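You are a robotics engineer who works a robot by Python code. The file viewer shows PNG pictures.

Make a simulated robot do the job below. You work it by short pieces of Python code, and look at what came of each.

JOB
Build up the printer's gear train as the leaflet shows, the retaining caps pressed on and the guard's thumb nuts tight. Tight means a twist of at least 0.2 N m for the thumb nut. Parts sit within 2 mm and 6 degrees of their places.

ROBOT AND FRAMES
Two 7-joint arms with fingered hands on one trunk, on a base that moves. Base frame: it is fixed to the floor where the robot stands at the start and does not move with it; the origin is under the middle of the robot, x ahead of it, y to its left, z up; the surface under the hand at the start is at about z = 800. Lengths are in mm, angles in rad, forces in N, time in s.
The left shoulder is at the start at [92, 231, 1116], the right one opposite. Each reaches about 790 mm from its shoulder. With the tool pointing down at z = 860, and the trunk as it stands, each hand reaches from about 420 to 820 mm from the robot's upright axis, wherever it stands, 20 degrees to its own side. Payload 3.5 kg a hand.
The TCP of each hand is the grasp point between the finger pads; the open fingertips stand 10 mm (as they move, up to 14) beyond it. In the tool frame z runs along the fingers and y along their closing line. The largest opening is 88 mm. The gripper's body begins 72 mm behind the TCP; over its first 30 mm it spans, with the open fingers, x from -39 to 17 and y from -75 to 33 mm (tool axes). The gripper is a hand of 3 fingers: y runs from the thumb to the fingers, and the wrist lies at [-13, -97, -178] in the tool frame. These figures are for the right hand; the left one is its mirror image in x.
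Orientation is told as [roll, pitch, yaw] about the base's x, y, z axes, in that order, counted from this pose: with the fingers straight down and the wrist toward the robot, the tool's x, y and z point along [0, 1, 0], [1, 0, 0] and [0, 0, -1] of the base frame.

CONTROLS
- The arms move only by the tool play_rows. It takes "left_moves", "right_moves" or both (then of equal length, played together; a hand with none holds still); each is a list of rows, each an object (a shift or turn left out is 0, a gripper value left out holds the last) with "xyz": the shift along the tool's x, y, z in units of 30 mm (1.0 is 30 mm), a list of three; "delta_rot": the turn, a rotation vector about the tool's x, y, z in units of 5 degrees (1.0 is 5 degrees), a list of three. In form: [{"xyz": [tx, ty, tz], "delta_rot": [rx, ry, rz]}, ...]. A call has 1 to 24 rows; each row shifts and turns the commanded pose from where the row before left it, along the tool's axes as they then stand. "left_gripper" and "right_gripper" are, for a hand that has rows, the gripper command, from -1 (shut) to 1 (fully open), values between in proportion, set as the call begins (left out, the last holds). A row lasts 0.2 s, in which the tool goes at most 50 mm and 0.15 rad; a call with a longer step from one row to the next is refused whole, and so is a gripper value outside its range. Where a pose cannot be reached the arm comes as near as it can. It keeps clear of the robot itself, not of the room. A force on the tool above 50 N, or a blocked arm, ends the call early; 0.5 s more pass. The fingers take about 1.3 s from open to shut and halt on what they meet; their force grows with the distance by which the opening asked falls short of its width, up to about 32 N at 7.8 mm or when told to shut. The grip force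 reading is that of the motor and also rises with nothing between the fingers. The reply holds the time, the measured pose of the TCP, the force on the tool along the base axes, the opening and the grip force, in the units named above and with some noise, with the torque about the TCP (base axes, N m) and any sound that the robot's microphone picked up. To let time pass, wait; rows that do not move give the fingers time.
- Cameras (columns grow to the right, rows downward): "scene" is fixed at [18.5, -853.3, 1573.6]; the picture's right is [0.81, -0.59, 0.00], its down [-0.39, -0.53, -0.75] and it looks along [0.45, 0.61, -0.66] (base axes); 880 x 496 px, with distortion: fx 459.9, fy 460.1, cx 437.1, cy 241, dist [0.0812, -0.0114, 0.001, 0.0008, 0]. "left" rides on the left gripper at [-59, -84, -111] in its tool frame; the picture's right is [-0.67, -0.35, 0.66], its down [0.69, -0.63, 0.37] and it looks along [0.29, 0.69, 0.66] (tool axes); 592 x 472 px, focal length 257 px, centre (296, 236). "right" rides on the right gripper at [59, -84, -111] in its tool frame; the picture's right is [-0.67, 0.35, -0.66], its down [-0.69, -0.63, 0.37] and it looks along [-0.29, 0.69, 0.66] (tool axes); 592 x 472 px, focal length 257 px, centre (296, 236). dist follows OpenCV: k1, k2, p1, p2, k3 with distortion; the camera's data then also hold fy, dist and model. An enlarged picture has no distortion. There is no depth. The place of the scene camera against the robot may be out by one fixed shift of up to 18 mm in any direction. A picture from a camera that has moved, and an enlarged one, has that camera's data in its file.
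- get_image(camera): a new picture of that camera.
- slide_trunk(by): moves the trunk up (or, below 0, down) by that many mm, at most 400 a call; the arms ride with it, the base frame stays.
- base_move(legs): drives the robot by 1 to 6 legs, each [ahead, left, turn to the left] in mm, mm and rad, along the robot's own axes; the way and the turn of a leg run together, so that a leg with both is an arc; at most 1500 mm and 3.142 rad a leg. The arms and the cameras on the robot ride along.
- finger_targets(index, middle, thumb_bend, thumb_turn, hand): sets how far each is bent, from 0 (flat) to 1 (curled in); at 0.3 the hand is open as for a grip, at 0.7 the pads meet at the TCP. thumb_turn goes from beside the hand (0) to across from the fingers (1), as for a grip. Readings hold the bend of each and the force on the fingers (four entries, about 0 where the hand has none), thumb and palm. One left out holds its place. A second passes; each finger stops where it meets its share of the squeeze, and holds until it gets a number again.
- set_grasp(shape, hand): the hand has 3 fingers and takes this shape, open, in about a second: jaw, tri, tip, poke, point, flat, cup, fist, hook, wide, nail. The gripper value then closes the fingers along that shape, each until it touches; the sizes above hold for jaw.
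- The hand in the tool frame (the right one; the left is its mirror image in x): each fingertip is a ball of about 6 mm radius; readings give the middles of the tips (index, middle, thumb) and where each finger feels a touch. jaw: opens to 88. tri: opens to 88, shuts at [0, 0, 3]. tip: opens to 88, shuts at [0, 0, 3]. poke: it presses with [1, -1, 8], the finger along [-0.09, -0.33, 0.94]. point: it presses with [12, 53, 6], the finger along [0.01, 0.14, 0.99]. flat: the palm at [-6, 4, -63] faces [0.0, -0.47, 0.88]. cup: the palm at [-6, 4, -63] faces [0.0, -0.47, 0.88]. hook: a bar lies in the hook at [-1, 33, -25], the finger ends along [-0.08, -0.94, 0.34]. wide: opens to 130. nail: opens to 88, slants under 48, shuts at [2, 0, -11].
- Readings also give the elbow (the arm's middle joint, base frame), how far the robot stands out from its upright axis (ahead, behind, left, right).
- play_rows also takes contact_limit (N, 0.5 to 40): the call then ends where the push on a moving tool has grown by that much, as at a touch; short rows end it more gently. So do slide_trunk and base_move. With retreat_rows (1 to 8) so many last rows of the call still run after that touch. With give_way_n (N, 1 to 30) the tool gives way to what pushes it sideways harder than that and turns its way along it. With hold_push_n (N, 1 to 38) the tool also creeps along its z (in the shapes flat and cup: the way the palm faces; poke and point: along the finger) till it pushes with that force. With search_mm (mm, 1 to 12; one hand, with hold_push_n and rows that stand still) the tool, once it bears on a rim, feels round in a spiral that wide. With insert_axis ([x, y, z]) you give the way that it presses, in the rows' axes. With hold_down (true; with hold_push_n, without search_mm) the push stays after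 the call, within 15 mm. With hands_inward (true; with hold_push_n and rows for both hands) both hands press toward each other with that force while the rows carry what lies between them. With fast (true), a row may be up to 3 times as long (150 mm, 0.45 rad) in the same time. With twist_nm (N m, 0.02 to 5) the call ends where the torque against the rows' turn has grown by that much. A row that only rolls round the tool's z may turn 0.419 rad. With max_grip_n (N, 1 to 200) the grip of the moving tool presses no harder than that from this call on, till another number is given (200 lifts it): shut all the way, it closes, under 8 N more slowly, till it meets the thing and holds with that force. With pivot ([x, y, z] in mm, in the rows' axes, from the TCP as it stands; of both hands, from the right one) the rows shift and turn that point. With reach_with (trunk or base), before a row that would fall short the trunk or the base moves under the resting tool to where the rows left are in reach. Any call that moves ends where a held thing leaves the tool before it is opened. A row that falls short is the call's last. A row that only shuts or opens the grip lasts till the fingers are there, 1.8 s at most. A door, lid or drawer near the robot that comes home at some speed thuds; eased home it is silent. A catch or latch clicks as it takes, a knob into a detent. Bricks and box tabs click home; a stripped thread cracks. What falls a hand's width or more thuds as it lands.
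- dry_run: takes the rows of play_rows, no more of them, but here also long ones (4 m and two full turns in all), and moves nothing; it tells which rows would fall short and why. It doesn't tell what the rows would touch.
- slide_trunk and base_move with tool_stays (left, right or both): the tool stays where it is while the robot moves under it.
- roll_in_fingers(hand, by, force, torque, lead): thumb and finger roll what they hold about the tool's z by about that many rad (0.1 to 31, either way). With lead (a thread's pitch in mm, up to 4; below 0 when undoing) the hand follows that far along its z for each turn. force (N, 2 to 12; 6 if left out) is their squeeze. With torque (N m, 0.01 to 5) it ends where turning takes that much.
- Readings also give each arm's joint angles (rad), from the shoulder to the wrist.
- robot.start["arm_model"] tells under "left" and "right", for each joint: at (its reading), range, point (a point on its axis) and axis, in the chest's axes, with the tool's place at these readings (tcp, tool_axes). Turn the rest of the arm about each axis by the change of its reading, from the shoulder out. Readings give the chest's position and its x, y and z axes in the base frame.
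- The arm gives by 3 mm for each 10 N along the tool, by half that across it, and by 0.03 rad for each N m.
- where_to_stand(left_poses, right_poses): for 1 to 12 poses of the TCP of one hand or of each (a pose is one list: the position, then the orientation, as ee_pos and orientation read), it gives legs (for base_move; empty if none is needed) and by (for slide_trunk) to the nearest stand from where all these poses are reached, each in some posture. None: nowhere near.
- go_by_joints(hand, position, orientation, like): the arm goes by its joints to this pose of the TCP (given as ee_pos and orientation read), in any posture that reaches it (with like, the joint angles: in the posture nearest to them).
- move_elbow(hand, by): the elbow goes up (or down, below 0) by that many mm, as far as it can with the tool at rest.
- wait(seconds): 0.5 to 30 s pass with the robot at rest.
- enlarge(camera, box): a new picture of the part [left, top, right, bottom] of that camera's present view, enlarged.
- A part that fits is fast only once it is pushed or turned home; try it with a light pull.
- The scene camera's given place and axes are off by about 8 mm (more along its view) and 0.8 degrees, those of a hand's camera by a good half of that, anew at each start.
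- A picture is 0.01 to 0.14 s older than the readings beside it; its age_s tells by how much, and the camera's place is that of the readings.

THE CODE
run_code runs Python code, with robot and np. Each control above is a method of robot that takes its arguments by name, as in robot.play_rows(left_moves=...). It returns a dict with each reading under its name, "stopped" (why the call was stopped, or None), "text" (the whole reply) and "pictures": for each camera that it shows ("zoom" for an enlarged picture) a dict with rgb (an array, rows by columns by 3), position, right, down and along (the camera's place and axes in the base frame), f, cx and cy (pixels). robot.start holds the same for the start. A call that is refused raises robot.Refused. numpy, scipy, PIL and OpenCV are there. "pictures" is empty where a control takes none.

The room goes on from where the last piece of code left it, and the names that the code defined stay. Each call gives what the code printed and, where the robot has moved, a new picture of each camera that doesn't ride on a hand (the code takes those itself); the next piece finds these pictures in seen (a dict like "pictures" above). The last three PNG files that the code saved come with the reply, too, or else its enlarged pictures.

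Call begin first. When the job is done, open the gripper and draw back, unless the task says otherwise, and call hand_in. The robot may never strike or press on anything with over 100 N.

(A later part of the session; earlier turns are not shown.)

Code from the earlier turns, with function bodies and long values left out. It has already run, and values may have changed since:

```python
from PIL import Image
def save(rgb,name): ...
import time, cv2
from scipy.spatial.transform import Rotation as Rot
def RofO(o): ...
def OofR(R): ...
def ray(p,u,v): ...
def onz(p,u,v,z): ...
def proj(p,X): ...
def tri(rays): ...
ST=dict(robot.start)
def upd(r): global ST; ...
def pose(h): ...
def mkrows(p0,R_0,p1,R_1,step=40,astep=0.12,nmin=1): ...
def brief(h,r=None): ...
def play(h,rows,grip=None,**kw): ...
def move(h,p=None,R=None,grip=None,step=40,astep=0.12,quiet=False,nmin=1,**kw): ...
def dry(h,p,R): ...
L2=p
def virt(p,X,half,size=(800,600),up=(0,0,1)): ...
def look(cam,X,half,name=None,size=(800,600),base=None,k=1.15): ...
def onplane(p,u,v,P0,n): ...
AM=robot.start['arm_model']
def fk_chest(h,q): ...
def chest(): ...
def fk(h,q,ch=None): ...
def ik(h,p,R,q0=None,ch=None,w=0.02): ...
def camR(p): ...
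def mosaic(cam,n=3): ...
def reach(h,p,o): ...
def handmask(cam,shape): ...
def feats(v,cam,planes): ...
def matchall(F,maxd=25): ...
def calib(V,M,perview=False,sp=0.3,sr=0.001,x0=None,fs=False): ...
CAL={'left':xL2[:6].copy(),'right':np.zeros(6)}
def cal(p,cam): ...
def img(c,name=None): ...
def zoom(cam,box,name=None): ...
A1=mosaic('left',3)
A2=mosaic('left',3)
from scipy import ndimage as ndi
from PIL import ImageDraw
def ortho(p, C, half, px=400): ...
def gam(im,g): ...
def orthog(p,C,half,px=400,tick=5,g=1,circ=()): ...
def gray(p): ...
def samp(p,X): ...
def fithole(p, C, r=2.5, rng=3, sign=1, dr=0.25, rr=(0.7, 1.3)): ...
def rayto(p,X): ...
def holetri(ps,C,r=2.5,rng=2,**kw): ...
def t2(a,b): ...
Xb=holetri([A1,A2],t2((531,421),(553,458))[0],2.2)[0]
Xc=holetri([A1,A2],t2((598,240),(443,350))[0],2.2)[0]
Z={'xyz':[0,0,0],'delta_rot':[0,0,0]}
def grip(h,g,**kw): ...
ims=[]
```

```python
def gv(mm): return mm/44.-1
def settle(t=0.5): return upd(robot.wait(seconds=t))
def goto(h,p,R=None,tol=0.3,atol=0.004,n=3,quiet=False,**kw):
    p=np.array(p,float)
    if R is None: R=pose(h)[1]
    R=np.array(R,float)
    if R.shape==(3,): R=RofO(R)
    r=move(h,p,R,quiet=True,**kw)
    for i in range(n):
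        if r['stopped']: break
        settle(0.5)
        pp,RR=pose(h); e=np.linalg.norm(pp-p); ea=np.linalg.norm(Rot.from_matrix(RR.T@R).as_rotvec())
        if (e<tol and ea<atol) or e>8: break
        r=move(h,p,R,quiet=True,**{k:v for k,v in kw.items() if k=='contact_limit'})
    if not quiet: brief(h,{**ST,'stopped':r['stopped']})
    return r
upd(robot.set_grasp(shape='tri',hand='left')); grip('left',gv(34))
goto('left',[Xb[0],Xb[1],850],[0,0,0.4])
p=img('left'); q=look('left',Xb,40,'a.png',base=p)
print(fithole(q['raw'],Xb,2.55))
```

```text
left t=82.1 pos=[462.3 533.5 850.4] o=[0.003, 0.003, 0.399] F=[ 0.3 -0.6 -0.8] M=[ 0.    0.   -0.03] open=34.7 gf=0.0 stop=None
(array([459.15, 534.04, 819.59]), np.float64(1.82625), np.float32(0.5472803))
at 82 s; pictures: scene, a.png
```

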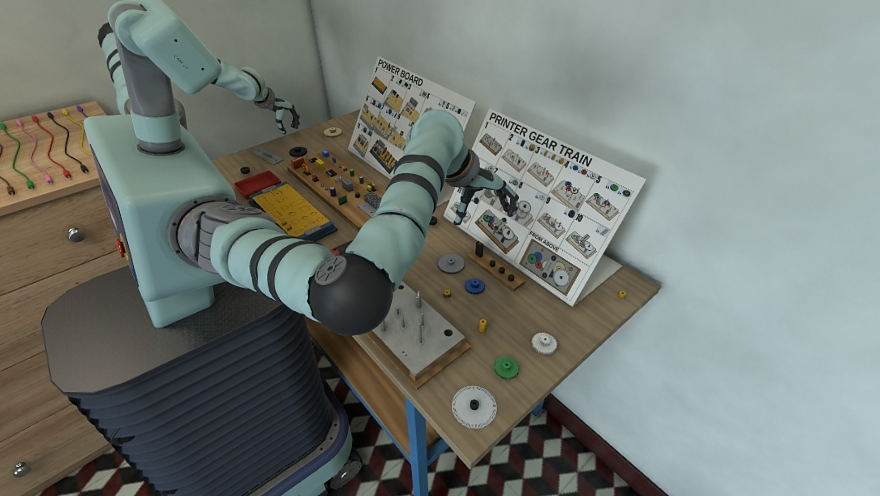

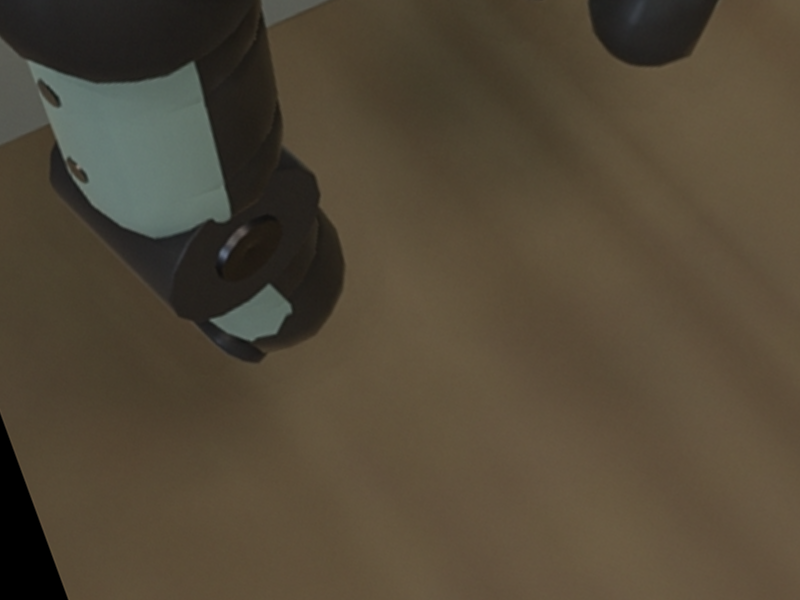

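```python
save(p['rgb'],'a.png'); zoom('scene',[230,90,370,190],'b.png')
print(ST['text'])
```

```text
time: 82.1
left_ee_pos: [462.3, 533.5, 850.4]
left_orientation: [0.003, 0.003, 0.399]
left_wrist_force: [0.3, -0.6, -0.8]
left_moment: [0.0, 0.0, -0.03]
left_opening: 34.7
left_grasp_force: 0.0
left_shape: tri
left_bend: [0.54, 0.54, 0.54, 1.0]
left_finger forces: [0.0, 0.0, 0.0, 0.0, 0.0, 0.0]
left_fingertips: [[-6.6, 23.2, 3.6], [8.1, 22.8, 4.0], [-0.8, -22.9, 2.4]]
left_joint angles: [1.614, 1.93, -1.923, 1.888, 1.215, -0.648, 1.267]
left_elbow: [123.0, 528.6, 1176.6]
right_ee_pos: [482.0, -377.3, 1053.4]
right_orientation: [-0.005, -0.006, -0.307]
right_wrist_force: [-0.4, 0.0, 0.6]
right_moment: [-0.02, -0.04, 0.02]
right_opening: 87.6
right_grasp_force: 0.2
right_shape: jaw
right_bend: [0.3, 0.3, 0.3, 0.97]
right_finger forces: [0.0, 0.0, 0.0, 0.0, 0.0, 0.1]
right_fingertips: [[5.0, 48.4, 1.7], [-9.2, 50.1, 2.9], [0.1, -49.4, 0.6]]
right_joint angles: [1.323, 1.841, -0.789, 2.1, -2.196, 1.588, -2.585]
right_elbow: [146.3, -520.3, 1187.7]
left joints allow a turn about the tool's z of: [0.175, -1.571]
trunk travel left (down, up): [-175.0, 280.0]
robot x, y, heading: [1.2, 1.2, 0.003]
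stands out: [543.0, 230.0, 592.0, 592.0]
chest position: [34.6, 0.5, 1094.5]
chest axes: [[0.9781, -0.0001, -0.2083], [0.0, 1.0, -0.0003], [0.2083, 0.0003, 0.9781]]
at 82 s; pictures: a.png, b.png
```

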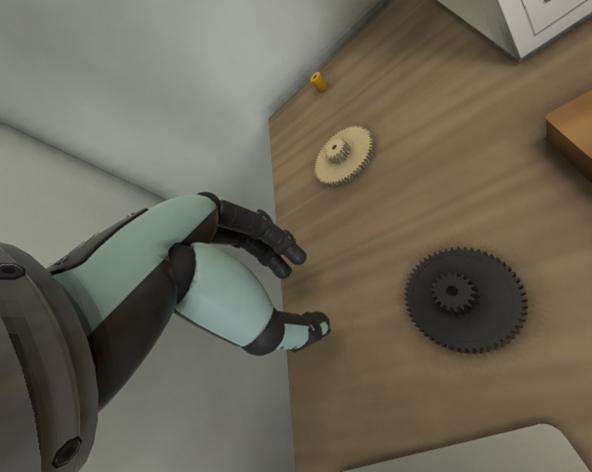

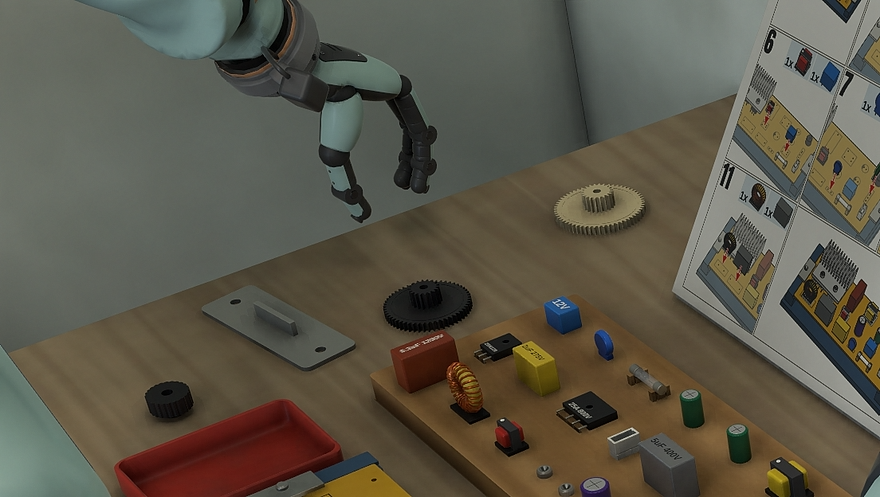

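```python
LOG=[]
def upd(r):
    for k,v in r.items():
        if k!='pictures': ST[k]=v
    if 'time' in r: LOG.append({k:v for k,v in r.items() if k!='pictures'})
    return r
def jac(h,q):
    m=AM[h]; R=np.eye(3); t=np.zeros(3); A=[];C=[]
    for i in range(7):
        a=np.array(m['axis'][i]);a=a/np.linalg.norm(a); c=np.array(m['point'][i])
        A.append(R@a);C.append(R@c+t)
        Ri=cv2.Rodrigues(a*(q[i]-m['at'][i]))[0]
        t=t+R@(c-Ri@c); R=R@Ri
    p=R@np.array(m['tcp'])+t; cR=chest()[1]
    return np.array([np.r_[cR@np.cross(a,p-c),cR@a] for a,c in zip(A,C)]).T
def simpath(h,p1,R_1,n=40):
    p0,R_0=pose(h); q=np.array(ST[h+'_joint angles'],float)
    d=np.r_[(np.array(p1)-p0)/n,Rot.from_matrix(R_1@R_0.T).as_rotvec()/n]; mx=0;Q=[q]
    W=np.array([1,1,1,300,300,300.])
    for i in range(n):
        J=jac(h,q)*W[:,None]; dq=J.T@np.linalg.solve(J@J.T+4*np.eye(6),d*W); q=q+dq; Q.append(q); mx=max(mx,np.abs(dq).max())
    Q=np.array(Q); rg=np.array(AM[h]['range'])
    return mx*n,np.abs(Q[:,5]).min(),np.minimum(Q-rg[:,0],rg[:,1]-Q).min(0),Q[-1]
def move(h,p=None,R=None,grip=None,step=30,astep=0.09,quiet=False,nmin=1,check=True,**kw):
    p0,R_0=pose(h)
    p=p0 if p is None else np.array(p,float)
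    if R is None: R=R_0
    R=np.array(R,float)
    if R.shape==(3,): R=RofO(R)
    big=np.linalg.norm(p-p0)>12 or np.linalg.norm(Rot.from_matrix(R_0.T@R).as_rotvec())>0.1
    if big:
        L,q6,mg,qe=simpath(h,p,R); nmin=max(nmin,min(72,int(np.ceil(L/0.09))))
        if q6<0.5: print('  wrist near straight',round(q6,2))
        if check and 'reach_with' not in kw:
            t=dry(h,p,R)['text']
            if 'every row is in reach' not in t: raise RuntimeError('not in reach: '+t)
    rows=mkrows(p0,R_0,p,R,step,astep,nmin)
    for i in range(0,len(rows),24):
        r=play(h,rows[i:i+24],grip,**kw)
        if r['stopped']: break
    if not quiet: brief(h)
    e=np.linalg.norm(pose(h)[0]-p)
    if e>5 and not r['stopped']: print('  !! off by',round(e,1))
    return r
def brief(h,r=None):
    r=r or ST
    print(f"{h} t={r['time']} pos={np.array(r[h+'_ee_pos'])} o={np.array(r[h+'_orientation']).round(3).tolist()} F={np.array(r[h+'_wrist_force'])} open={r[h+'_opening']} gf={r[h+'_grasp_force']} q={np.array(r[h+'_joint angles'])} stop={r.get('stopped')}")
Xb=onz(p,452,292,819.6); q=look('left',Xb,35,base=p); print(Xb,fithole(q['raw'],Xb,2.55))
Xb=fithole(q['raw'],Xb,2.55)[0]
move('left',pose('left')[0]+[0,0,90],step=15)
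```

```text
[451.43 460.27 819.6 ] (array([451.93, 460.12, 819.6 ]), np.float64(2.64125), np.float32(3.996732))
left t=83.7 pos=[462.8 533.6 940.7] o=[0.002, 0.003, 0.399] F=[-0.5  0.2  0.1] open=34.7 gf=0.0 q=[ 1.72  2.05 -1.74  1.91  1.58 -0.93  1.04] stop=None
at 84 s; pictures: scene, 250_zoom.png
```

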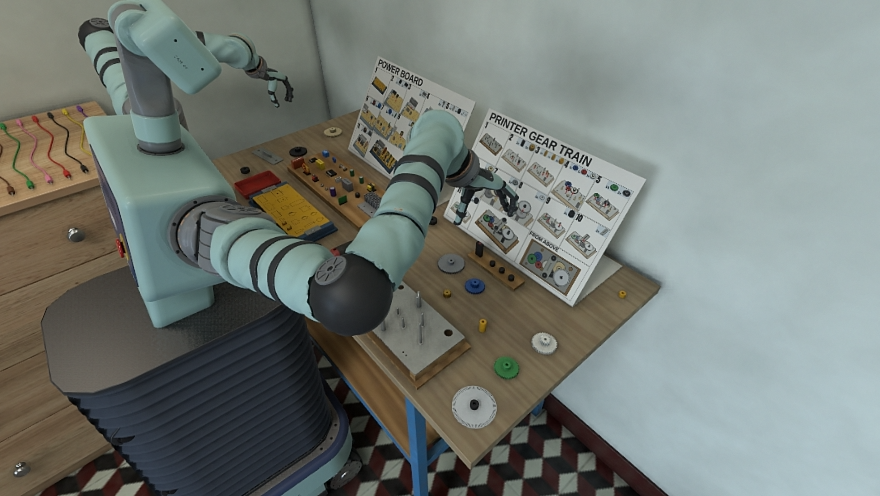

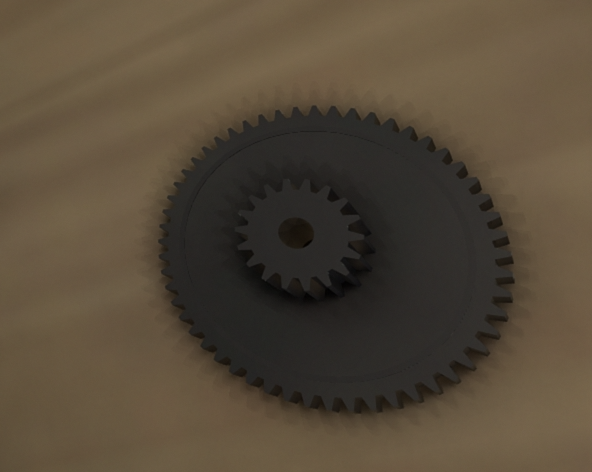

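```python
def down(h,z,lim=3,step=5,quiet=False,**kw):
    p0,R_0=pose(h)
    return move(h,[p0[0],p0[1],z],R_0,step=step,contact_limit=lim,quiet=quiet,check=False,**kw)
def up(h,dz,step=8,quiet=True,**kw):
    p0,R_0=pose(h)
    return move(h,p0+[0,0,dz],R_0,step=step,quiet=quiet,check=False,**kw)
goto('left',[Xb[0],Xb[1],930],[0,0,0.9])
down('left',850)
goto('left',[Xb[0],Xb[1],845],[0,0,0.9])
q=look('left',Xb,35,'a.png'); print(fithole(q['raw'],Xb,2.55))
```

```text
left t=90.3 pos=[453.1 459.3 930.1] o=[0.007, -0.007, 0.9] F=[0.2 0.6 0.1] open=34.7 gf=0.2 q=[ 1.7   1.89 -1.65  2.17  1.51 -1.55  2.15] stop=None
left t=94.1 pos=[453.6 462.1 849.1] o=[0.007, -0.006, 0.9] F=[-0.5  0.5  0.4] open=34.7 gf=0.1 q=[ 1.52  1.78 -1.72  2.14  1.24 -1.38  2.28] stop=None
left t=97.7 pos=[450.8 460.  843.4] o=[0.002, 0.005, 0.903] F=[ 0.1 -0.1 -0.2] open=34.7 gf=0.0 q=[ 1.51  1.78 -1.72  2.13  1.23 -1.36  2.28] stop=None
(array([452.03, 459.72, 819.6 ]), np.float64(2.5999999999999996), np.float32(4.057466))
at 98 s; pictures: scene, a.png
```

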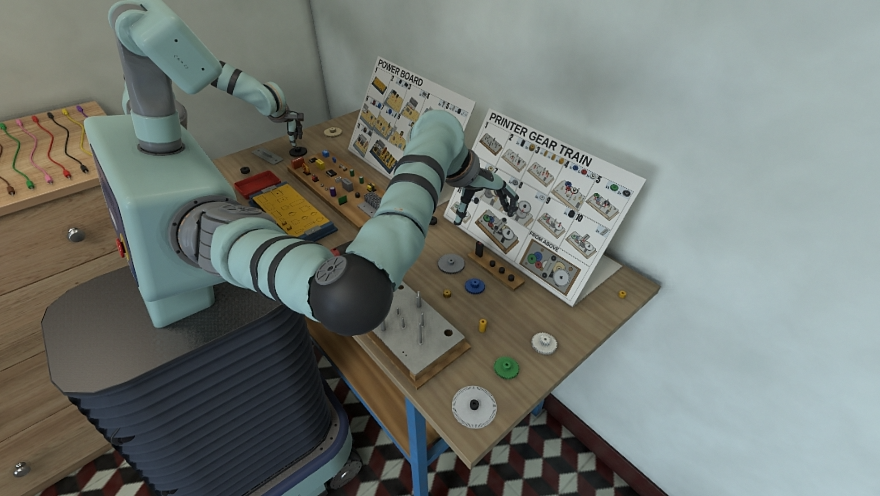

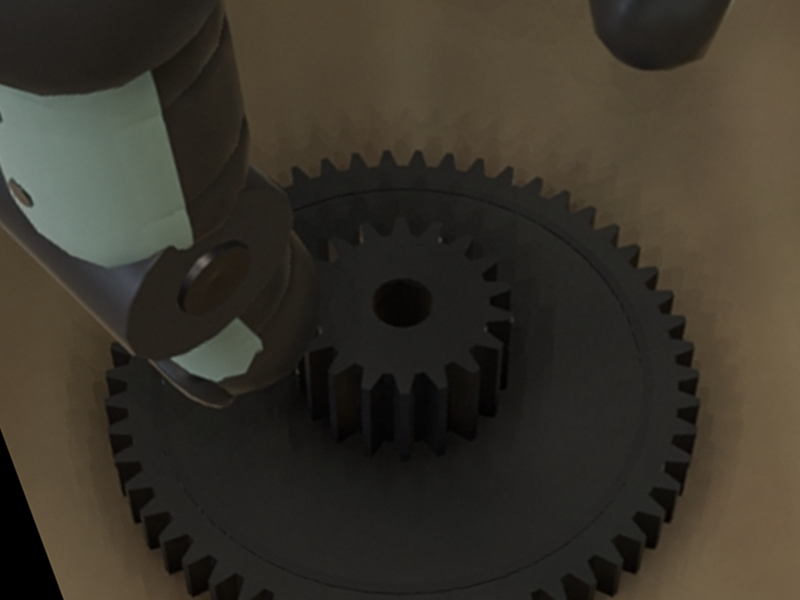

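```python
for l in LOG[-9:]: print(l['time'],l['left_ee_pos'],l['left_orientation'],l['left_joint angles'])
print(Xb)
def rel(h,d,rv=(0,0,0),n=1,**kw):
    R=pose(h)[1]; d=np.array(d,float); rv=np.array(rv,float)
    p0=np.zeros(3)
    return play(h,mkrows(p0,R,d,Rot.from_rotvec(rv).as_matrix()@R,step=1e3,astep=10,nmin=n),**kw)
for d in [(0,0,0),(0.5,0,0),(0.5,0,0),(0.5,0,0),(0.5,0,0),(-0.5,0,0),(-0.5,0,0),(-0.5,0,0),(-0.5,0,0),(0,0,0.5),(0,0,0.5),(0,0,0.5),(0,0,-0.5),(0,0,-0.5),(0,0,-0.5)]:
    rel('left',d); a=ST['left_ee_pos']; settle(); print(d,a,ST['left_ee_pos'],ST['left_orientation'])
```

```text
90.3 [453.1, 459.3, 930.1] [0.007, -0.007, 0.9] [1.7, 1.887, -1.648, 2.169, 1.506, -1.548, 2.147]
94.1 [453.6, 462.1, 849.1] [0.007, -0.006, 0.9] [1.522, 1.782, -1.721, 2.136, 1.244, -1.379, 2.278]
94.5 [450.9, 459.3, 846.1] [-0.001, 0.004, 0.91] [1.513, 1.78, -1.723, 2.14, 1.241, -1.37, 2.293]
95.0 [450.8, 459.3, 846.2] [-0.001, 0.004, 0.91] [1.515, 1.78, -1.723, 2.14, 1.243, -1.372, 2.292]
95.7 [451.4, 459.7, 844.4] [-0.001, -0.008, 0.894] [1.506, 1.777, -1.723, 2.138, 1.218, -1.358, 2.285]
96.2 [451.5, 459.6, 844.4] [-0.001, -0.008, 0.894] [1.506, 1.777, -1.723, 2.136, 1.218, -1.358, 2.285]
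96.7 [454.2, 459.7, 845.6] [0.002, 0.005, 0.903] [1.51, 1.777, -1.721, 2.128, 1.239, -1.36, 2.276]
97.2 [454.2, 459.9, 845.6] [0.002, 0.005, 0.903] [1.51, 1.777, -1.721, 2.128, 1.239, -1.36, 2.276]
97.7 [450.8, 460.0, 843.4] [0.002, 0.005, 0.903] [1.508, 1.78, -1.721, 2.135, 1.234, -1.36, 2.281]
[451.93 460.12 819.6 ]
(0, 0, 0) [450.8, 460.1, 843.4] [450.8, 460.0, 843.4] [0.002, 0.005, 0.903]
(0.5, 0, 0) [452.8, 460.0, 843.6] [452.7, 460.0, 843.6] [0.002, 0.005, 0.903]
(0.5, 0, 0) [452.8, 460.1, 843.6] [452.8, 460.1, 843.6] [0.002, 0.005, 0.903]
(0.5, 0, 0) [452.8, 460.1, 843.6] [452.8, 460.1, 843.6] [0.002, 0.005, 0.903]
(0.5, 0, 0) [453.0, 460.7, 843.6] [452.9, 460.7, 843.6] [0.002, 0.005, 0.903]
(-0.5, 0, 0) [452.5, 460.5, 844.0] [452.5, 460.6, 844.0] [0.002, 0.005, 0.903]
(-0.5, 0, 0) [453.1, 459.6, 843.7] [453.1, 459.6, 843.8] [0.002, 0.005, 0.903]
(-0.5, 0, 0) [453.1, 459.6, 843.8] [453.1, 459.6, 843.8] [0.002, 0.005, 0.903]
(-0.5, 0, 0) [451.5, 460.9, 845.0] [451.5, 460.8, 844.9] [0.002, 0.005, 0.903]
(0, 0, 0.5) [451.4, 460.8, 844.9] [451.5, 460.8, 844.9] [0.002, 0.005, 0.903]
(0, 0, 0.5) [451.0, 460.7, 845.4] [451.0, 460.7, 845.4] [0.002, 0.005, 0.903]
(0, 0, 0.5) [451.0, 460.7, 845.4] [451.0, 460.7, 845.4] [0.002, 0.005, 0.903]
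(0, 0, -0.5) [451.7, 460.3, 845.2] [451.8, 460.3, 845.3] [0.002, 0.005, 0.903]
(0, 0, -0.5) [451.8, 460.4, 845.3] [451.8, 460.4, 845.3] [0.002, 0.005, 0.903]
(0, 0, -0.5) [451.0, 460.5, 845.2] [450.8, 460.5, 845.1] [0.002, 0.005, 0.903]
at 112 s; pictures: scene
```

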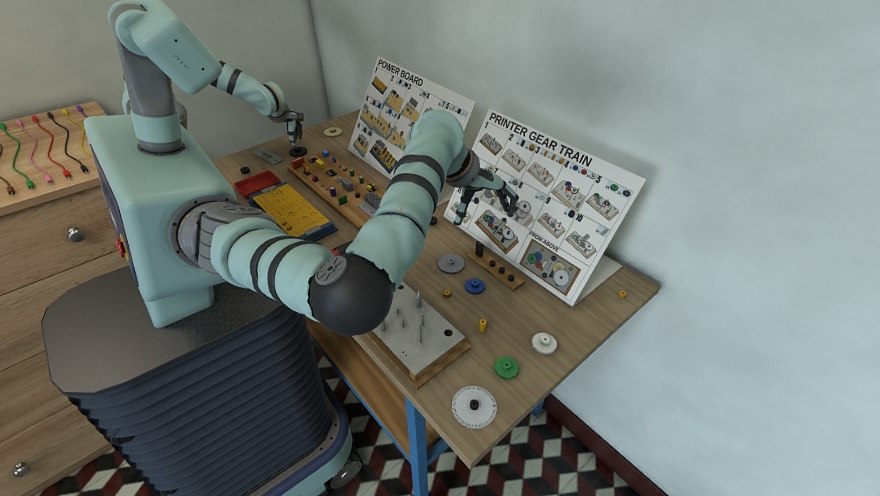

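```python
def fine(h,p,R=None,tol=0.7,atol=0.008,n=6,zw=1.0,gain=0.6,quiet=False,**kw):
    p=np.array(p,float)
    if R is None: R=pose(h)[1]
    R=np.array(R,float)
    if R.shape==(3,): R=RofO(R)
    for i in range(n):
        pp,RR=pose(h); e=p-pp; ea=Rot.from_matrix(R@RR.T).as_rotvec()
        if np.linalg.norm(e*[1,1,zw])<tol and np.linalg.norm(ea)<atol: break
        if np.linalg.norm(e)>8: print('fine: too far',e); break
        r=rel(h,e*gain,ea*gain*(np.linalg.norm(ea)>atol*0.6),**kw)
        if r['stopped']: break
    if not quiet: brief(h)
def goto(h,p,R=None,tol=0.9,atol=0.01,n=4,quiet=False,**kw):
    if R is None: R=pose(h)[1]
    r=move(h,p,R,quiet=True,**kw)
    if not r['stopped']: fine(h,p,R,tol,atol,n,zw=0.5,quiet=True)
    if not quiet: brief(h,{**ST,'stopped':r['stopped']})
    return r
down('left',828,step=3); fine('left',[452,459.8,828],[0,0,0.9],zw=0.3)
r=down('left',812,lim=2,step=1); print(r['text'])
```

```text
left t=113.1 pos=[450.8 460.4 828. ] o=[0.002, 0.005, 0.903] F=[-0.2 -0.1  0.2] open=34.7 gf=0.1 q=[ 1.47  1.75 -1.73  2.12  1.18 -1.33  2.31] stop=None
left t=113.8 pos=[452.1 460.2 827.9] o=[-0.003, -0.002, 0.896] F=[ 0.4 -0.6 -1.1] open=34.7 gf=0.2 q=[ 1.46  1.75 -1.73  2.12  1.17 -1.33  2.31] stop=None
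left t=117.0 pos=[452.  461.2 816.8] o=[-0.003, 0.0, 0.896] F=[-0.4 -0.5  1.1] open=35.2 gf=0.1 q=[ 1.52  1.73 -1.83  2.1   1.13 -1.29  2.34] stop=stopped in row 14 (left hand): the force on the tool changed by as much as was asked; the commanded pose now lies on the row's line, as far along as the tool got
time: 117.0
left_ee_pos: [452.0, 461.2, 816.8]
left_orientation: [-0.003, 0.0, 0.896]
left_wrist_force: [-0.4, -0.5, 1.1]
left_moment: [-0.01, 0.0, 0.05]
left_opening: 35.2
left_grasp_force: 0.1
left_shape: tri
left_bend: [0.54, 0.55, 0.53, 1.0]
left_finger forces: [0.0, 0.5, 0.1, 0.0, 0.8, 0.0]
left_fingertips: [[-6.6, 23.2, 3.6], [6.8, 23.4, 3.2], [0.2, -23.3, 1.7]]
left_touch: [-, [9.4, 22.0, 9.8], [-2.7, -27.5, 10.3]]
left_joint angles: [1.518, 1.726, -1.826, 2.105, 1.129, -1.295, 2.344]
left_elbow: [177.8, 521.4, 1159.4]
right_ee_pos: [482.0, -377.6, 1053.2]
right_orientation: [-0.005, -0.006, -0.307]
right_wrist_force: [0.6, 0.7, 0.5]
right_moment: [0.03, 0.02, 0.03]
right_opening: 87.6
right_grasp_force: 0.1
right_shape: jaw
right_bend: [0.3, 0.3, 0.3, 0.97]
right_finger forces: [0.1, 0.1, 0.0, 0.0, 0.0, 0.0]
right_fingertips: [[5.0, 48.4, 1.7], [-9.2, 50.1, 2.9], [0.1, -49.4, 0.6]]
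right_joint angles: [1.325, 1.841, -0.787, 2.1, -2.196, 1.59, -2.587]
right_elbow: [145.3, -518.7, 1188.1]
left joints allow a turn about the tool's z of: [0.873, -0.698]
trunk travel left (down, up): [-174.0, 280.0]
robot x, y, heading: [1.2, 1.2, 0.003]
stands out: [542.0, 230.0, 593.0, 593.0]
chest position: [34.8, 0.2, 1094.2]
chest axes: [[0.978, 0.0, -0.2087], [0.0, 1.0, 0.0], [0.2087, 0.0, 0.978]]
stopped in row 14 (left hand): the force on the tool changed by as much as was asked; the commanded pose now lies on the row's line, as far along as the tool got
at 117 s; pictures: scene
```

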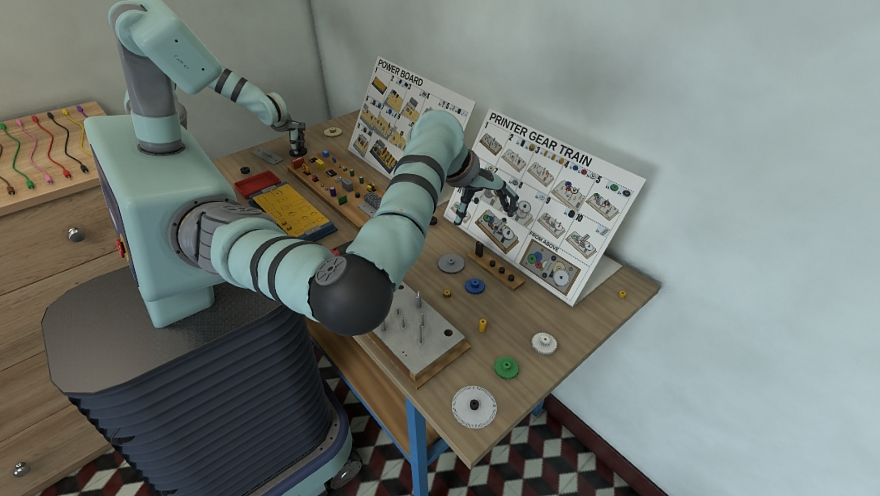

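```python
rel('left',(0,0,1.2))
r=grip('left',-1,max_grip_n=12); settle(); brief('left'); print(ST['left_fingertips'],ST.get('left_touch'),ST['left_finger forces'])
q=look('left',[452,460,814],38,'a.png')
up('left',20,step=5); settle(); brief('left')
q=look('left',pose('left')[0]-[0,0,4],38,'b.png')
```

```text
left t=119.5 pos=[453.3 460.5 817.2] o=[-0.003, -0.002, 0.896] F=[-0.4  0.3 -0.1] open=9.3 gf=8.6 q=[ 1.52  1.73 -1.82  2.11  1.13 -1.3   2.34] stop=None
[[-7.4, 8.4, 3.6], [7.3, 11.5, 3.4], [-0.6, -12.3, 1.9]] [[-4.1, 5.7, 2.8], [4.9, 8.0, 3.2], [1.3, -7.0, 1.6]] [3.0, 6.0, 0.0, 0.1, 6.8, 0.1]
left t=121.0 pos=[451.  460.4 836.6] o=[-0.003, 0.0, 0.896] F=[ 0.4 -0.1 -0.7] open=9.2 gf=8.2 q=[ 1.55  1.77 -1.8   2.13  1.19 -1.33  2.3 ] stop=None
at 121 s; pictures: scene, a.png, b.png
```

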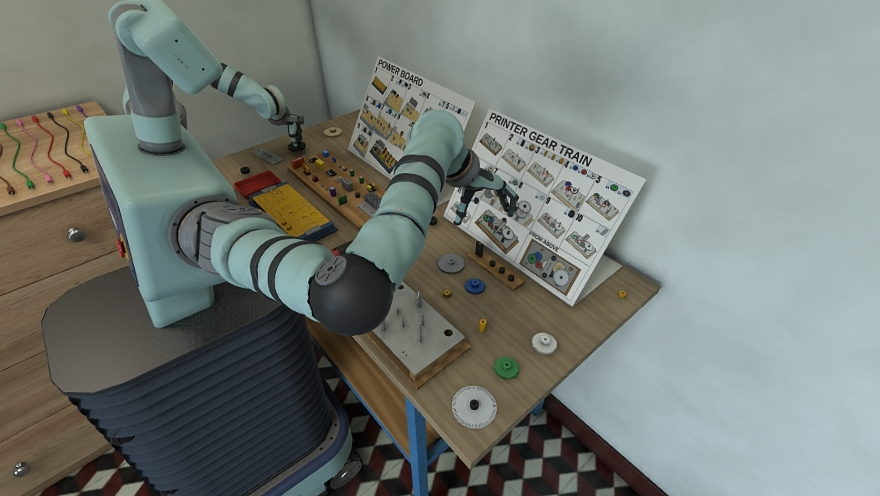

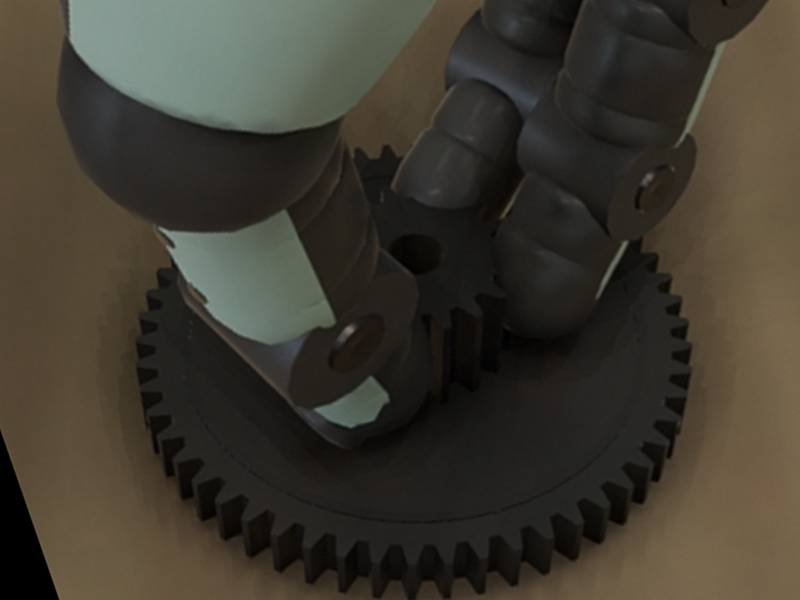

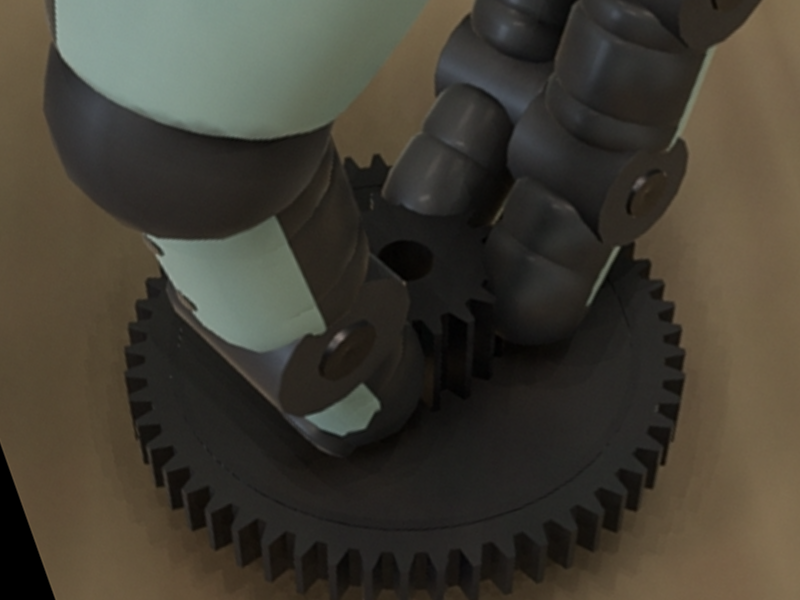

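```python
def shiftcal(cam,dtool):
    # shift the camera's assumed place by dtool (tool axes)
    b=robot.get_image(camera=cam)['pictures'][cam]; Rt=pose(cam)[1]
    CAL[cam][:3]+=camR(b).T@Rt@np.array(dtool,float)
shiftcal('left',[0,0,2.5]); print(CAL)
up('left',140,step=20)
move('left',[450,250,980],[0,0,0.3])
move('left',[460,20,960],[0,0,-1.1])
settle(); A3=mosaic('left',2)
save(orthog(A3,[450,-130,800],250,900,tick=50),'a.png')
```

```text
{'left': array([  3.58,  -3.61,  -1.31,   0.7 ,  -3.23, -10.68]), 'right': array([0., 0., 0., 0., 0., 0.])}
left t=124.9 pos=[449.9 249.5 982. ] o=[0.007, -0.005, 0.297] F=[-0.5 -0.4 -0.4] open=8.6 gf=8.1 q=[ 1.96  1.58 -1.55  2.42  1.7  -1.67  2.13] stop=None
left t=130.5 pos=[460.4  19.6 960.1] o=[-0.001, -0.006, -1.094] F=[ 0.   0.6 -0.8] open=8.7 gf=8.3 q=[ 1.76  1.04 -1.32  2.07  1.76 -1.04  0.69] stop=None
at 131 s; pictures: scene, a.png
```

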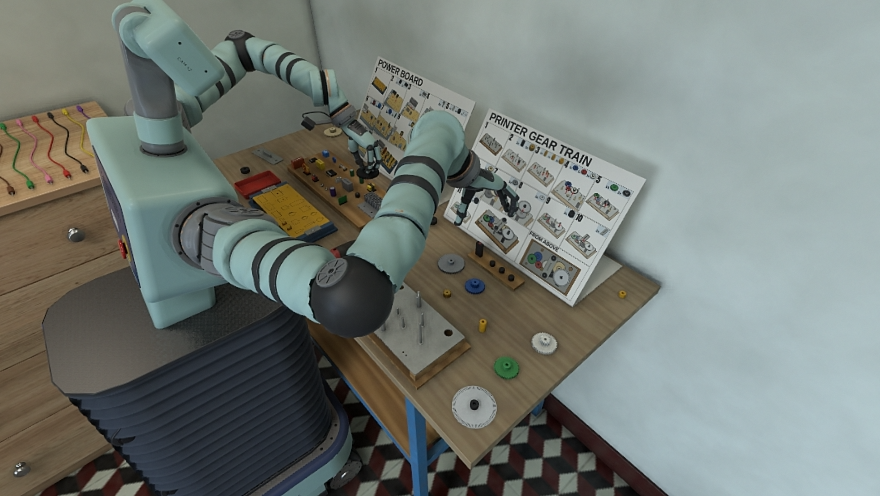

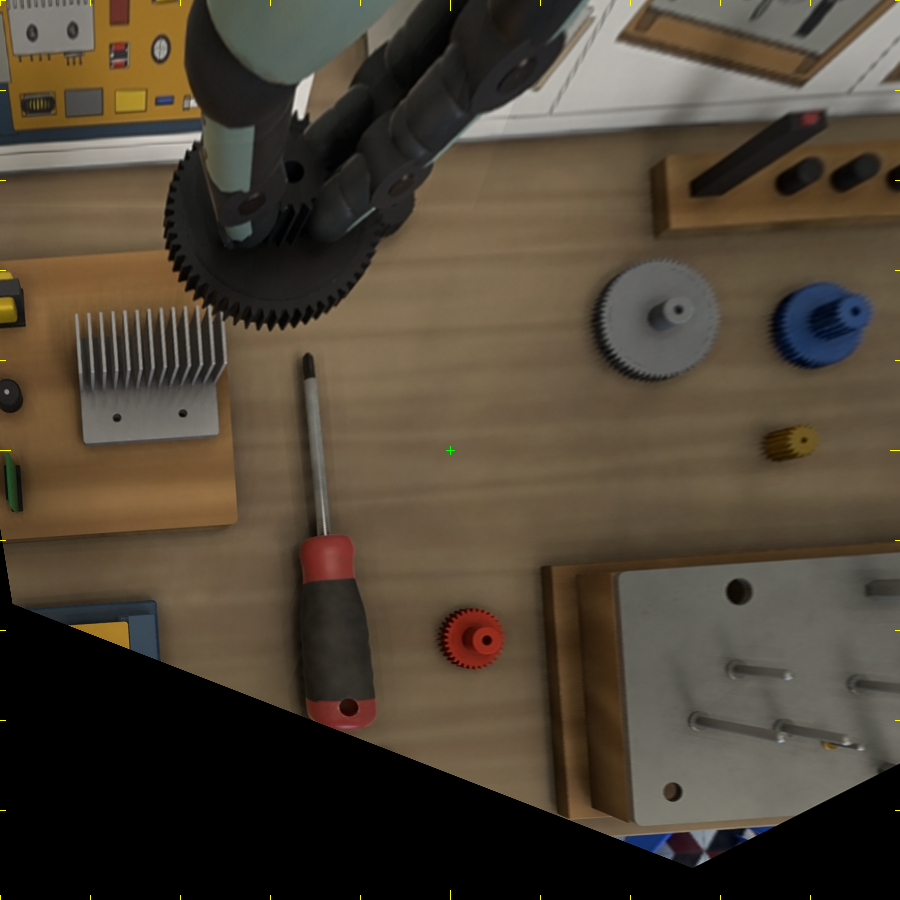

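```python
def setdown(h,xy,yaw,zt,opening,zhigh=920,lift=90):
    goto(h,[xy[0],xy[1],max(zhigh,pose(h)[0][2]-60)],[0,0,yaw],tol=2,quiet=True)
    move(h,[xy[0],xy[1],zt+45],[0,0,yaw],step=12,quiet=True)
    r=down(h,zt+6,step=5,quiet=True)
    assert not r['stopped'],r['stopped']
    fine(h,[xy[0],xy[1],zt+5],[0,0,yaw],tol=1.5,quiet=True,n=2)
    r=down(h,zt-6,lim=2,step=1)
    assert r['stopped'],'no touch'
    grip(h,gv(opening)); settle(); up(h,25,step=5); up(h,lift-25,step=15); brief(h)
move('right',[480,-440,1050],[0,0,-0.5])
setdown('left',(440,-165),-1.5,817,30)
img('left','a.png');
```

```text
right t=132.8 pos=[ 478.  -437.6 1049.2] o=[0.003, 0.002, -0.503] F=[-0.7  0.   0.4] open=87.6 gf=0.0 q=[ 1.27  1.94 -0.81  2.02 -2.18  1.57 -2.53] stop=None
left t=142.2 pos=[ 440.4 -164.6  818. ] o=[-0.001, -0.001, -1.503] F=[0.4 0.4 0. ] open=8.5 gf=10.1 q=[ 1.6   0.33 -1.41  1.49  1.66 -0.89  0.21] stop=stopped in row 10 (left hand): the force on the tool changed by as much as was asked; the commanded pose now lies on the row's line, as far along as the tool got
left t=146.8 pos=[ 438.9 -165.   906.1] o=[-0.001, -0.001, -1.502] F=[ 0.1  0.  -0.1] open=30.0 gf=0.0 q=[ 1.75  0.41 -1.33  1.56  1.83 -1.01  0.29] stop=None
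at 147 s; pictures: scene, a.png
```

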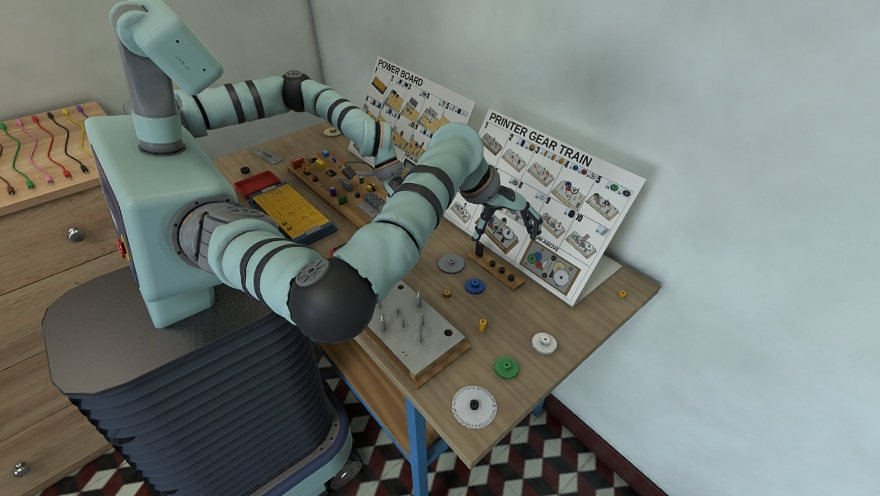

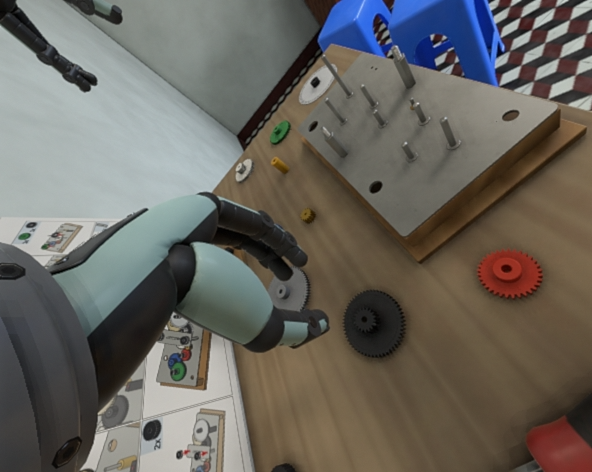

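```python
print('leaflet corner',t2((865,222),(538,228)))
print('spacer',onz(A1,2*612,2*108,818.5), tri([ray(A1,2*612,2*108),ray(cal(L2,'left'),260+276*138/592-14,120+154*110/472)]))
up('left',60,step=20)
move('left',[470,200,980],[0,0,-0.7])
move('left',[540,500,960],[0,0,-0.7])
for p_,o in [([597,507,817],[0,0,-0.7]),([729,520,817],[0,0,-0.7]),([729,520,817],[0,0,-0.3]),([729,520,817],[0,0,0.3])]:
    print(p_,o,dry('left',p_,o)['text'].split('\n')[0])
img('left','a.png');
```

```text
leaflet corner (array([581.83, 378.07, 807.63]), [0.8775523774114272, 0.8775523774114434])
spacer [729.43 514.8  818.5 ] (array([730.41, 514.96, 816.18]), [1.393556713189307, 1.3935567131893427])
left t=151.7 pos=[469.1 200.1 979.5] o=[-0.005, -0.002, -0.699] F=[-0.4 -0.6 -0.1] open=30.0 gf=0.0 q=[ 1.67  1.59 -1.29  2.22  1.86 -1.02  0.66] stop=None
left t=156.5 pos=[539.8 501.  961.3] o=[-0.001, 0.002, -0.699] F=[ 0.9 -0.9 -0.6] open=30.0 gf=0.0 q=[ 1.43  1.69 -1.34  1.26  2.71 -1.24 -0.62] stop=None
[597, 507, 817] [0, 0, -0.7] every row is in reach
[729, 520, 817] [0, 0, -0.7] left hand would fall short: row 3, 4 (row 3: the arm is stretched; short by 59.0 mm and 0.0 rad; no clear posture reaches the last pose from here; it does with the base 100.0 mm ahead and 0.0 to the left and the trunk moved by -150.0; with reach_with the robot looks for a place from which the rows are in reach)
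[729, 520, 817] [0, 0, -0.3] left hand would fall short: row 3, 4 (row 3: the arm is stretched; short by 26.0 mm and 0.052 rad; the last pose is in reach with the trunk moved by -150.0 mm; with reach_with the robot looks for a place from which the rows are in reach)
[729, 520, 817] [0, 0, 0.3] left hand would fall short: row 5 (row 5: the arm is stretched; short by 29.0 mm and 0.122 rad; the last pose is in reach with the trunk moved by -150.0 mm; with reach_with the robot looks for a place from which the rows are in reach)
at 157 s; pictures: scene, a.png
```

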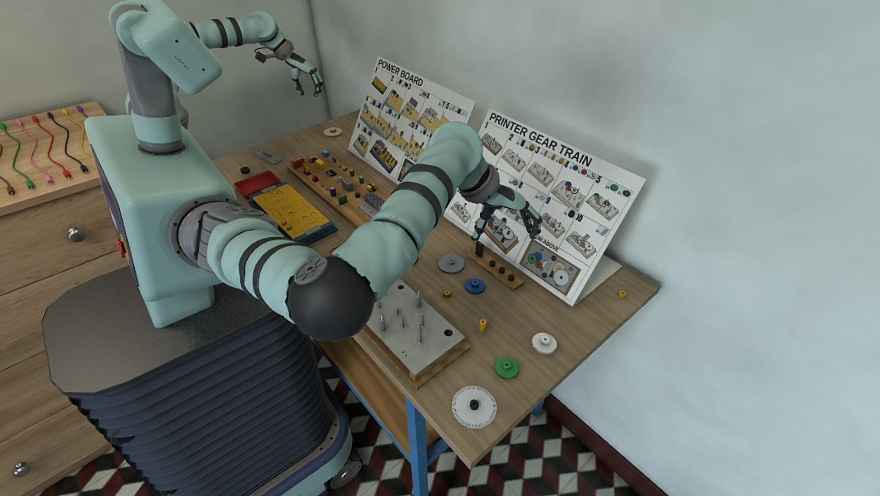

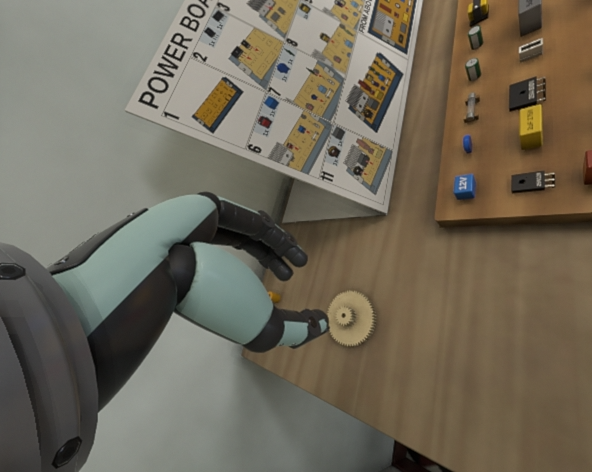

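```python
def hover(h,X,yaw,opening,r=2.55,dz=30,name='a.png',half=35,rng=3):
    grip(h,gv(opening))
    goto(h,[X[0],X[1],max(X[2]+90,min(pose(h)[0][2],940))],[0,0,yaw],tol=2,quiet=True)
    move(h,[X[0],X[1],X[2]+dz+25],[0,0,yaw],step=12,quiet=True)
    rr=down(h,X[2]+dz,quiet=True); assert not rr['stopped']
    fine(h,[X[0],X[1],X[2]+dz],[0,0,yaw],tol=1.5,n=2,quiet=True); settle()
    q=look(h,X,half,name); f=fithole(q['raw'],X,r,rng) if r else None; print('hover',pose(h)[0],f)
    return f,q
def grab(h,X,yaw,ztouch,force=12,lift=1.2):
    r=down(h,ztouch+9,step=3,quiet=True); assert not r['stopped'],r['stopped']
    fine(h,[X[0],X[1],ztouch+8],[0,0,yaw],zw=0.3,quiet=True)
    r=down(h,ztouch-5,lim=2,step=1); print(ST.get(h+'_touch'))
    assert r['stopped'] and abs(pose(h)[0][2]-ztouch)<3.5,'touch height unexpected'
    rel(h,(0,0,lift)); grip(h,-1,max_grip_n=force); settle(); brief(h); print(ST[h+'_fingertips'],ST.get(h+'_touch'),ST[h+'_finger forces'])
f,q=hover('left',[597.2,507.3,817],-0.7,34)
assert f[2]>3
grab('left',f[0],-0.7,817)
up('left',20,step=5); q=look('left',pose('left')[0]-[0,0,4],38,'b.png')
```

```text
hover [597.9 507.3 847.1] (array([600.5 , 507.45, 817.  ]), np.float64(2.65), np.float32(7.788502))
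left t=169.2 pos=[600.6 508.  815.9] o=[0.003, -0.001, -0.695] F=[-0.6  0.3 -0.5] open=33.5 gf=0.1 q=[ 1.06  1.23 -0.9   0.77  2.47 -1.25 -0.81] stop=stopped in row 12 (left hand): the force on the tool changed by as much as was asked; the commanded pose now lies on the row's line, as far along as the tool got
[[-3.9, 5.2, 2.7], [5.4, 8.8, 3.7], [0.6, -8.2, 1.5]]
left t=171.6 pos=[599.9 507.6 817.7] o=[0.003, -0.001, -0.695] F=[0.9 0.1 0.6] open=12.3 gf=11.8 q=[ 1.06  1.24 -0.9   0.78  2.47 -1.25 -0.81] stop=None
[[-8.3, 13.3, 2.7], [8.1, 10.5, 3.1], [-0.7, -12.1, 2.2]] [[-6.4, 9.3, 2.9], [6.4, 7.5, 1.6], [-0.7, -8.1, 2.2]] [5.7, 5.0, 0.0, 0.0, 10.8, 0.1]
at 173 s; pictures: scene, a.png, b.png
```

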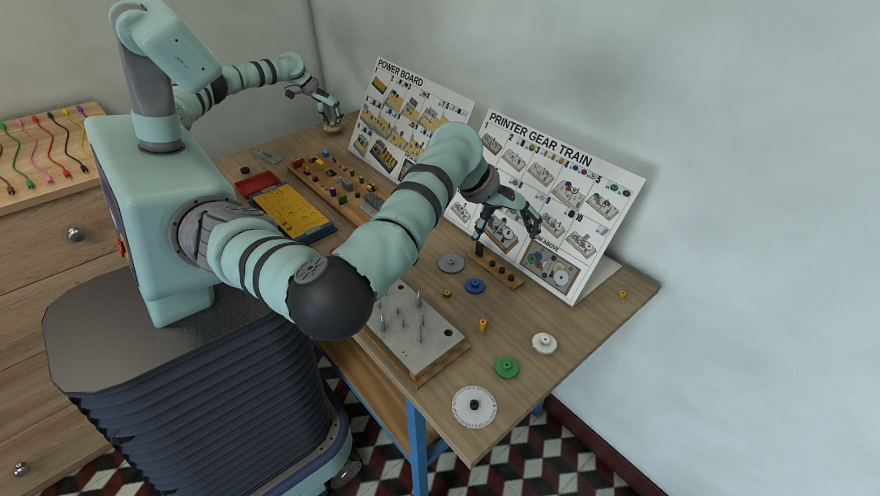

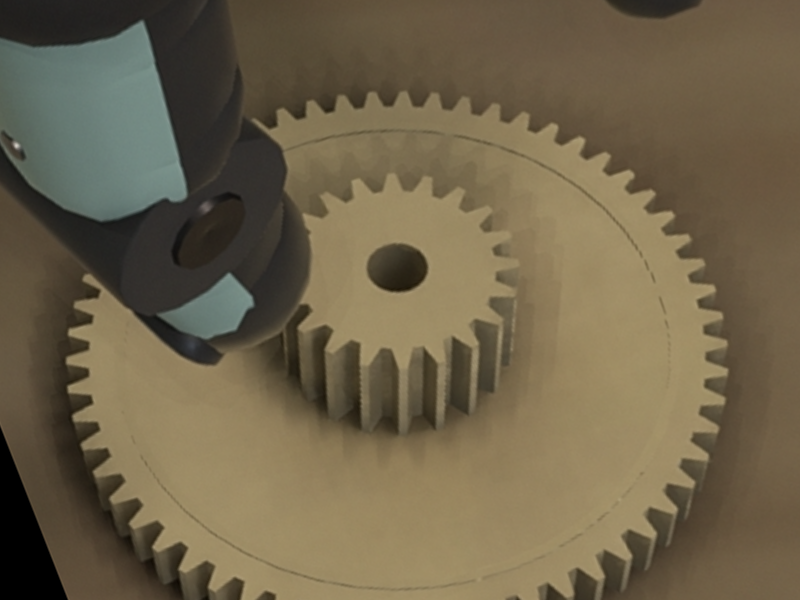

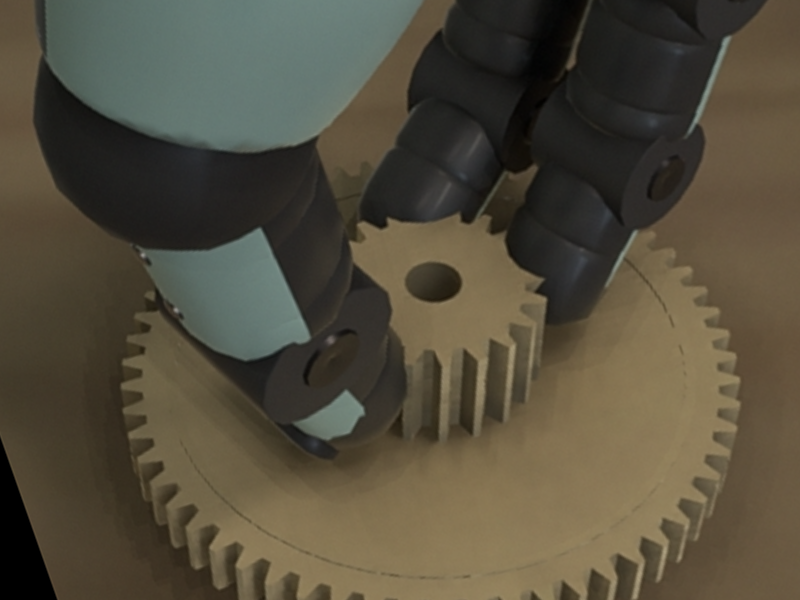

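```python
def upd(r):
    if 'left_ee_pos' in r:
        for k in ('left_touch','right_touch','left_mean force','right_mean force'): ST.pop(k,None)
    for k,v in r.items():
        if k!='pictures': ST[k]=v
    if 'time' in r: LOG.append({k:v for k,v in r.items() if k!='pictures'})
    return r
up('left',60,step=12)
move('left',[520,490,970],[0,0,-0.7])
move('left',[470,200,980],[0,0,-0.7])
move('left',[500,-120,950],[0,0,-1.3])
print(dry('left',[520,-165,817],[0,0,-1.3])['text'])
setdown('left',(520,-165),-1.3,817,32)
img('left','a.png');
```

```text
left t=176.3 pos=[520.3 488.5 971.6] o=[0.0, -0.001, -0.7] F=[ 0.1 -0.8 -0.4] open=11.9 gf=12.3 q=[ 0.99  1.73 -0.8   1.38  2.6  -1.29 -0.49] stop=None
left t=180.9 pos=[470.2 200.5 978.6] o=[-0.001, -0.001, -0.702] F=[-1.   0.7  0. ] open=11.6 gf=11.4 q=[ 1.31  1.52 -0.87  2.21  1.85 -1.19  0.71] stop=None
left t=184.5 pos=[ 497.7 -119.7  950.1] o=[0.003, 0.001, -1.302] F=[-0.2 -0.9  0.1] open=11.6 gf=12.2 q=[ 1.64  0.47 -1.07  1.53  1.78 -1.31  0.44] stop=None
every row is in reach
left fingertips at the last pose, as now bent (base frame): [[517.0, -179.0, 814.0], [531.0, -173.0, 814.0], [518.0, -154.0, 815.0]]
left t=194.0 pos=[ 519.9 -165.6  817. ] o=[0.003, -0.001, -1.297] F=[0.9 0.4 0.8] open=10.1 gf=8.8 q=[ 1.46  0.22 -1.15  1.2   1.56 -1.09  0.2 ] stop=stopped in row 8 (left hand): the force on the tool changed by as much as was asked; the commanded pose now lies on the row's line, as far along as the tool got
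left t=198.8 pos=[ 519.7 -164.2  906.2] o=[0.005, -0.001, -1.297] F=[ 0.  -1.2 -0.4] open=31.9 gf=0.0 q=[ 1.61  0.28 -1.08  1.28  1.7  -1.24  0.31] stop=None
at 199 s; pictures: scene, a.png
```

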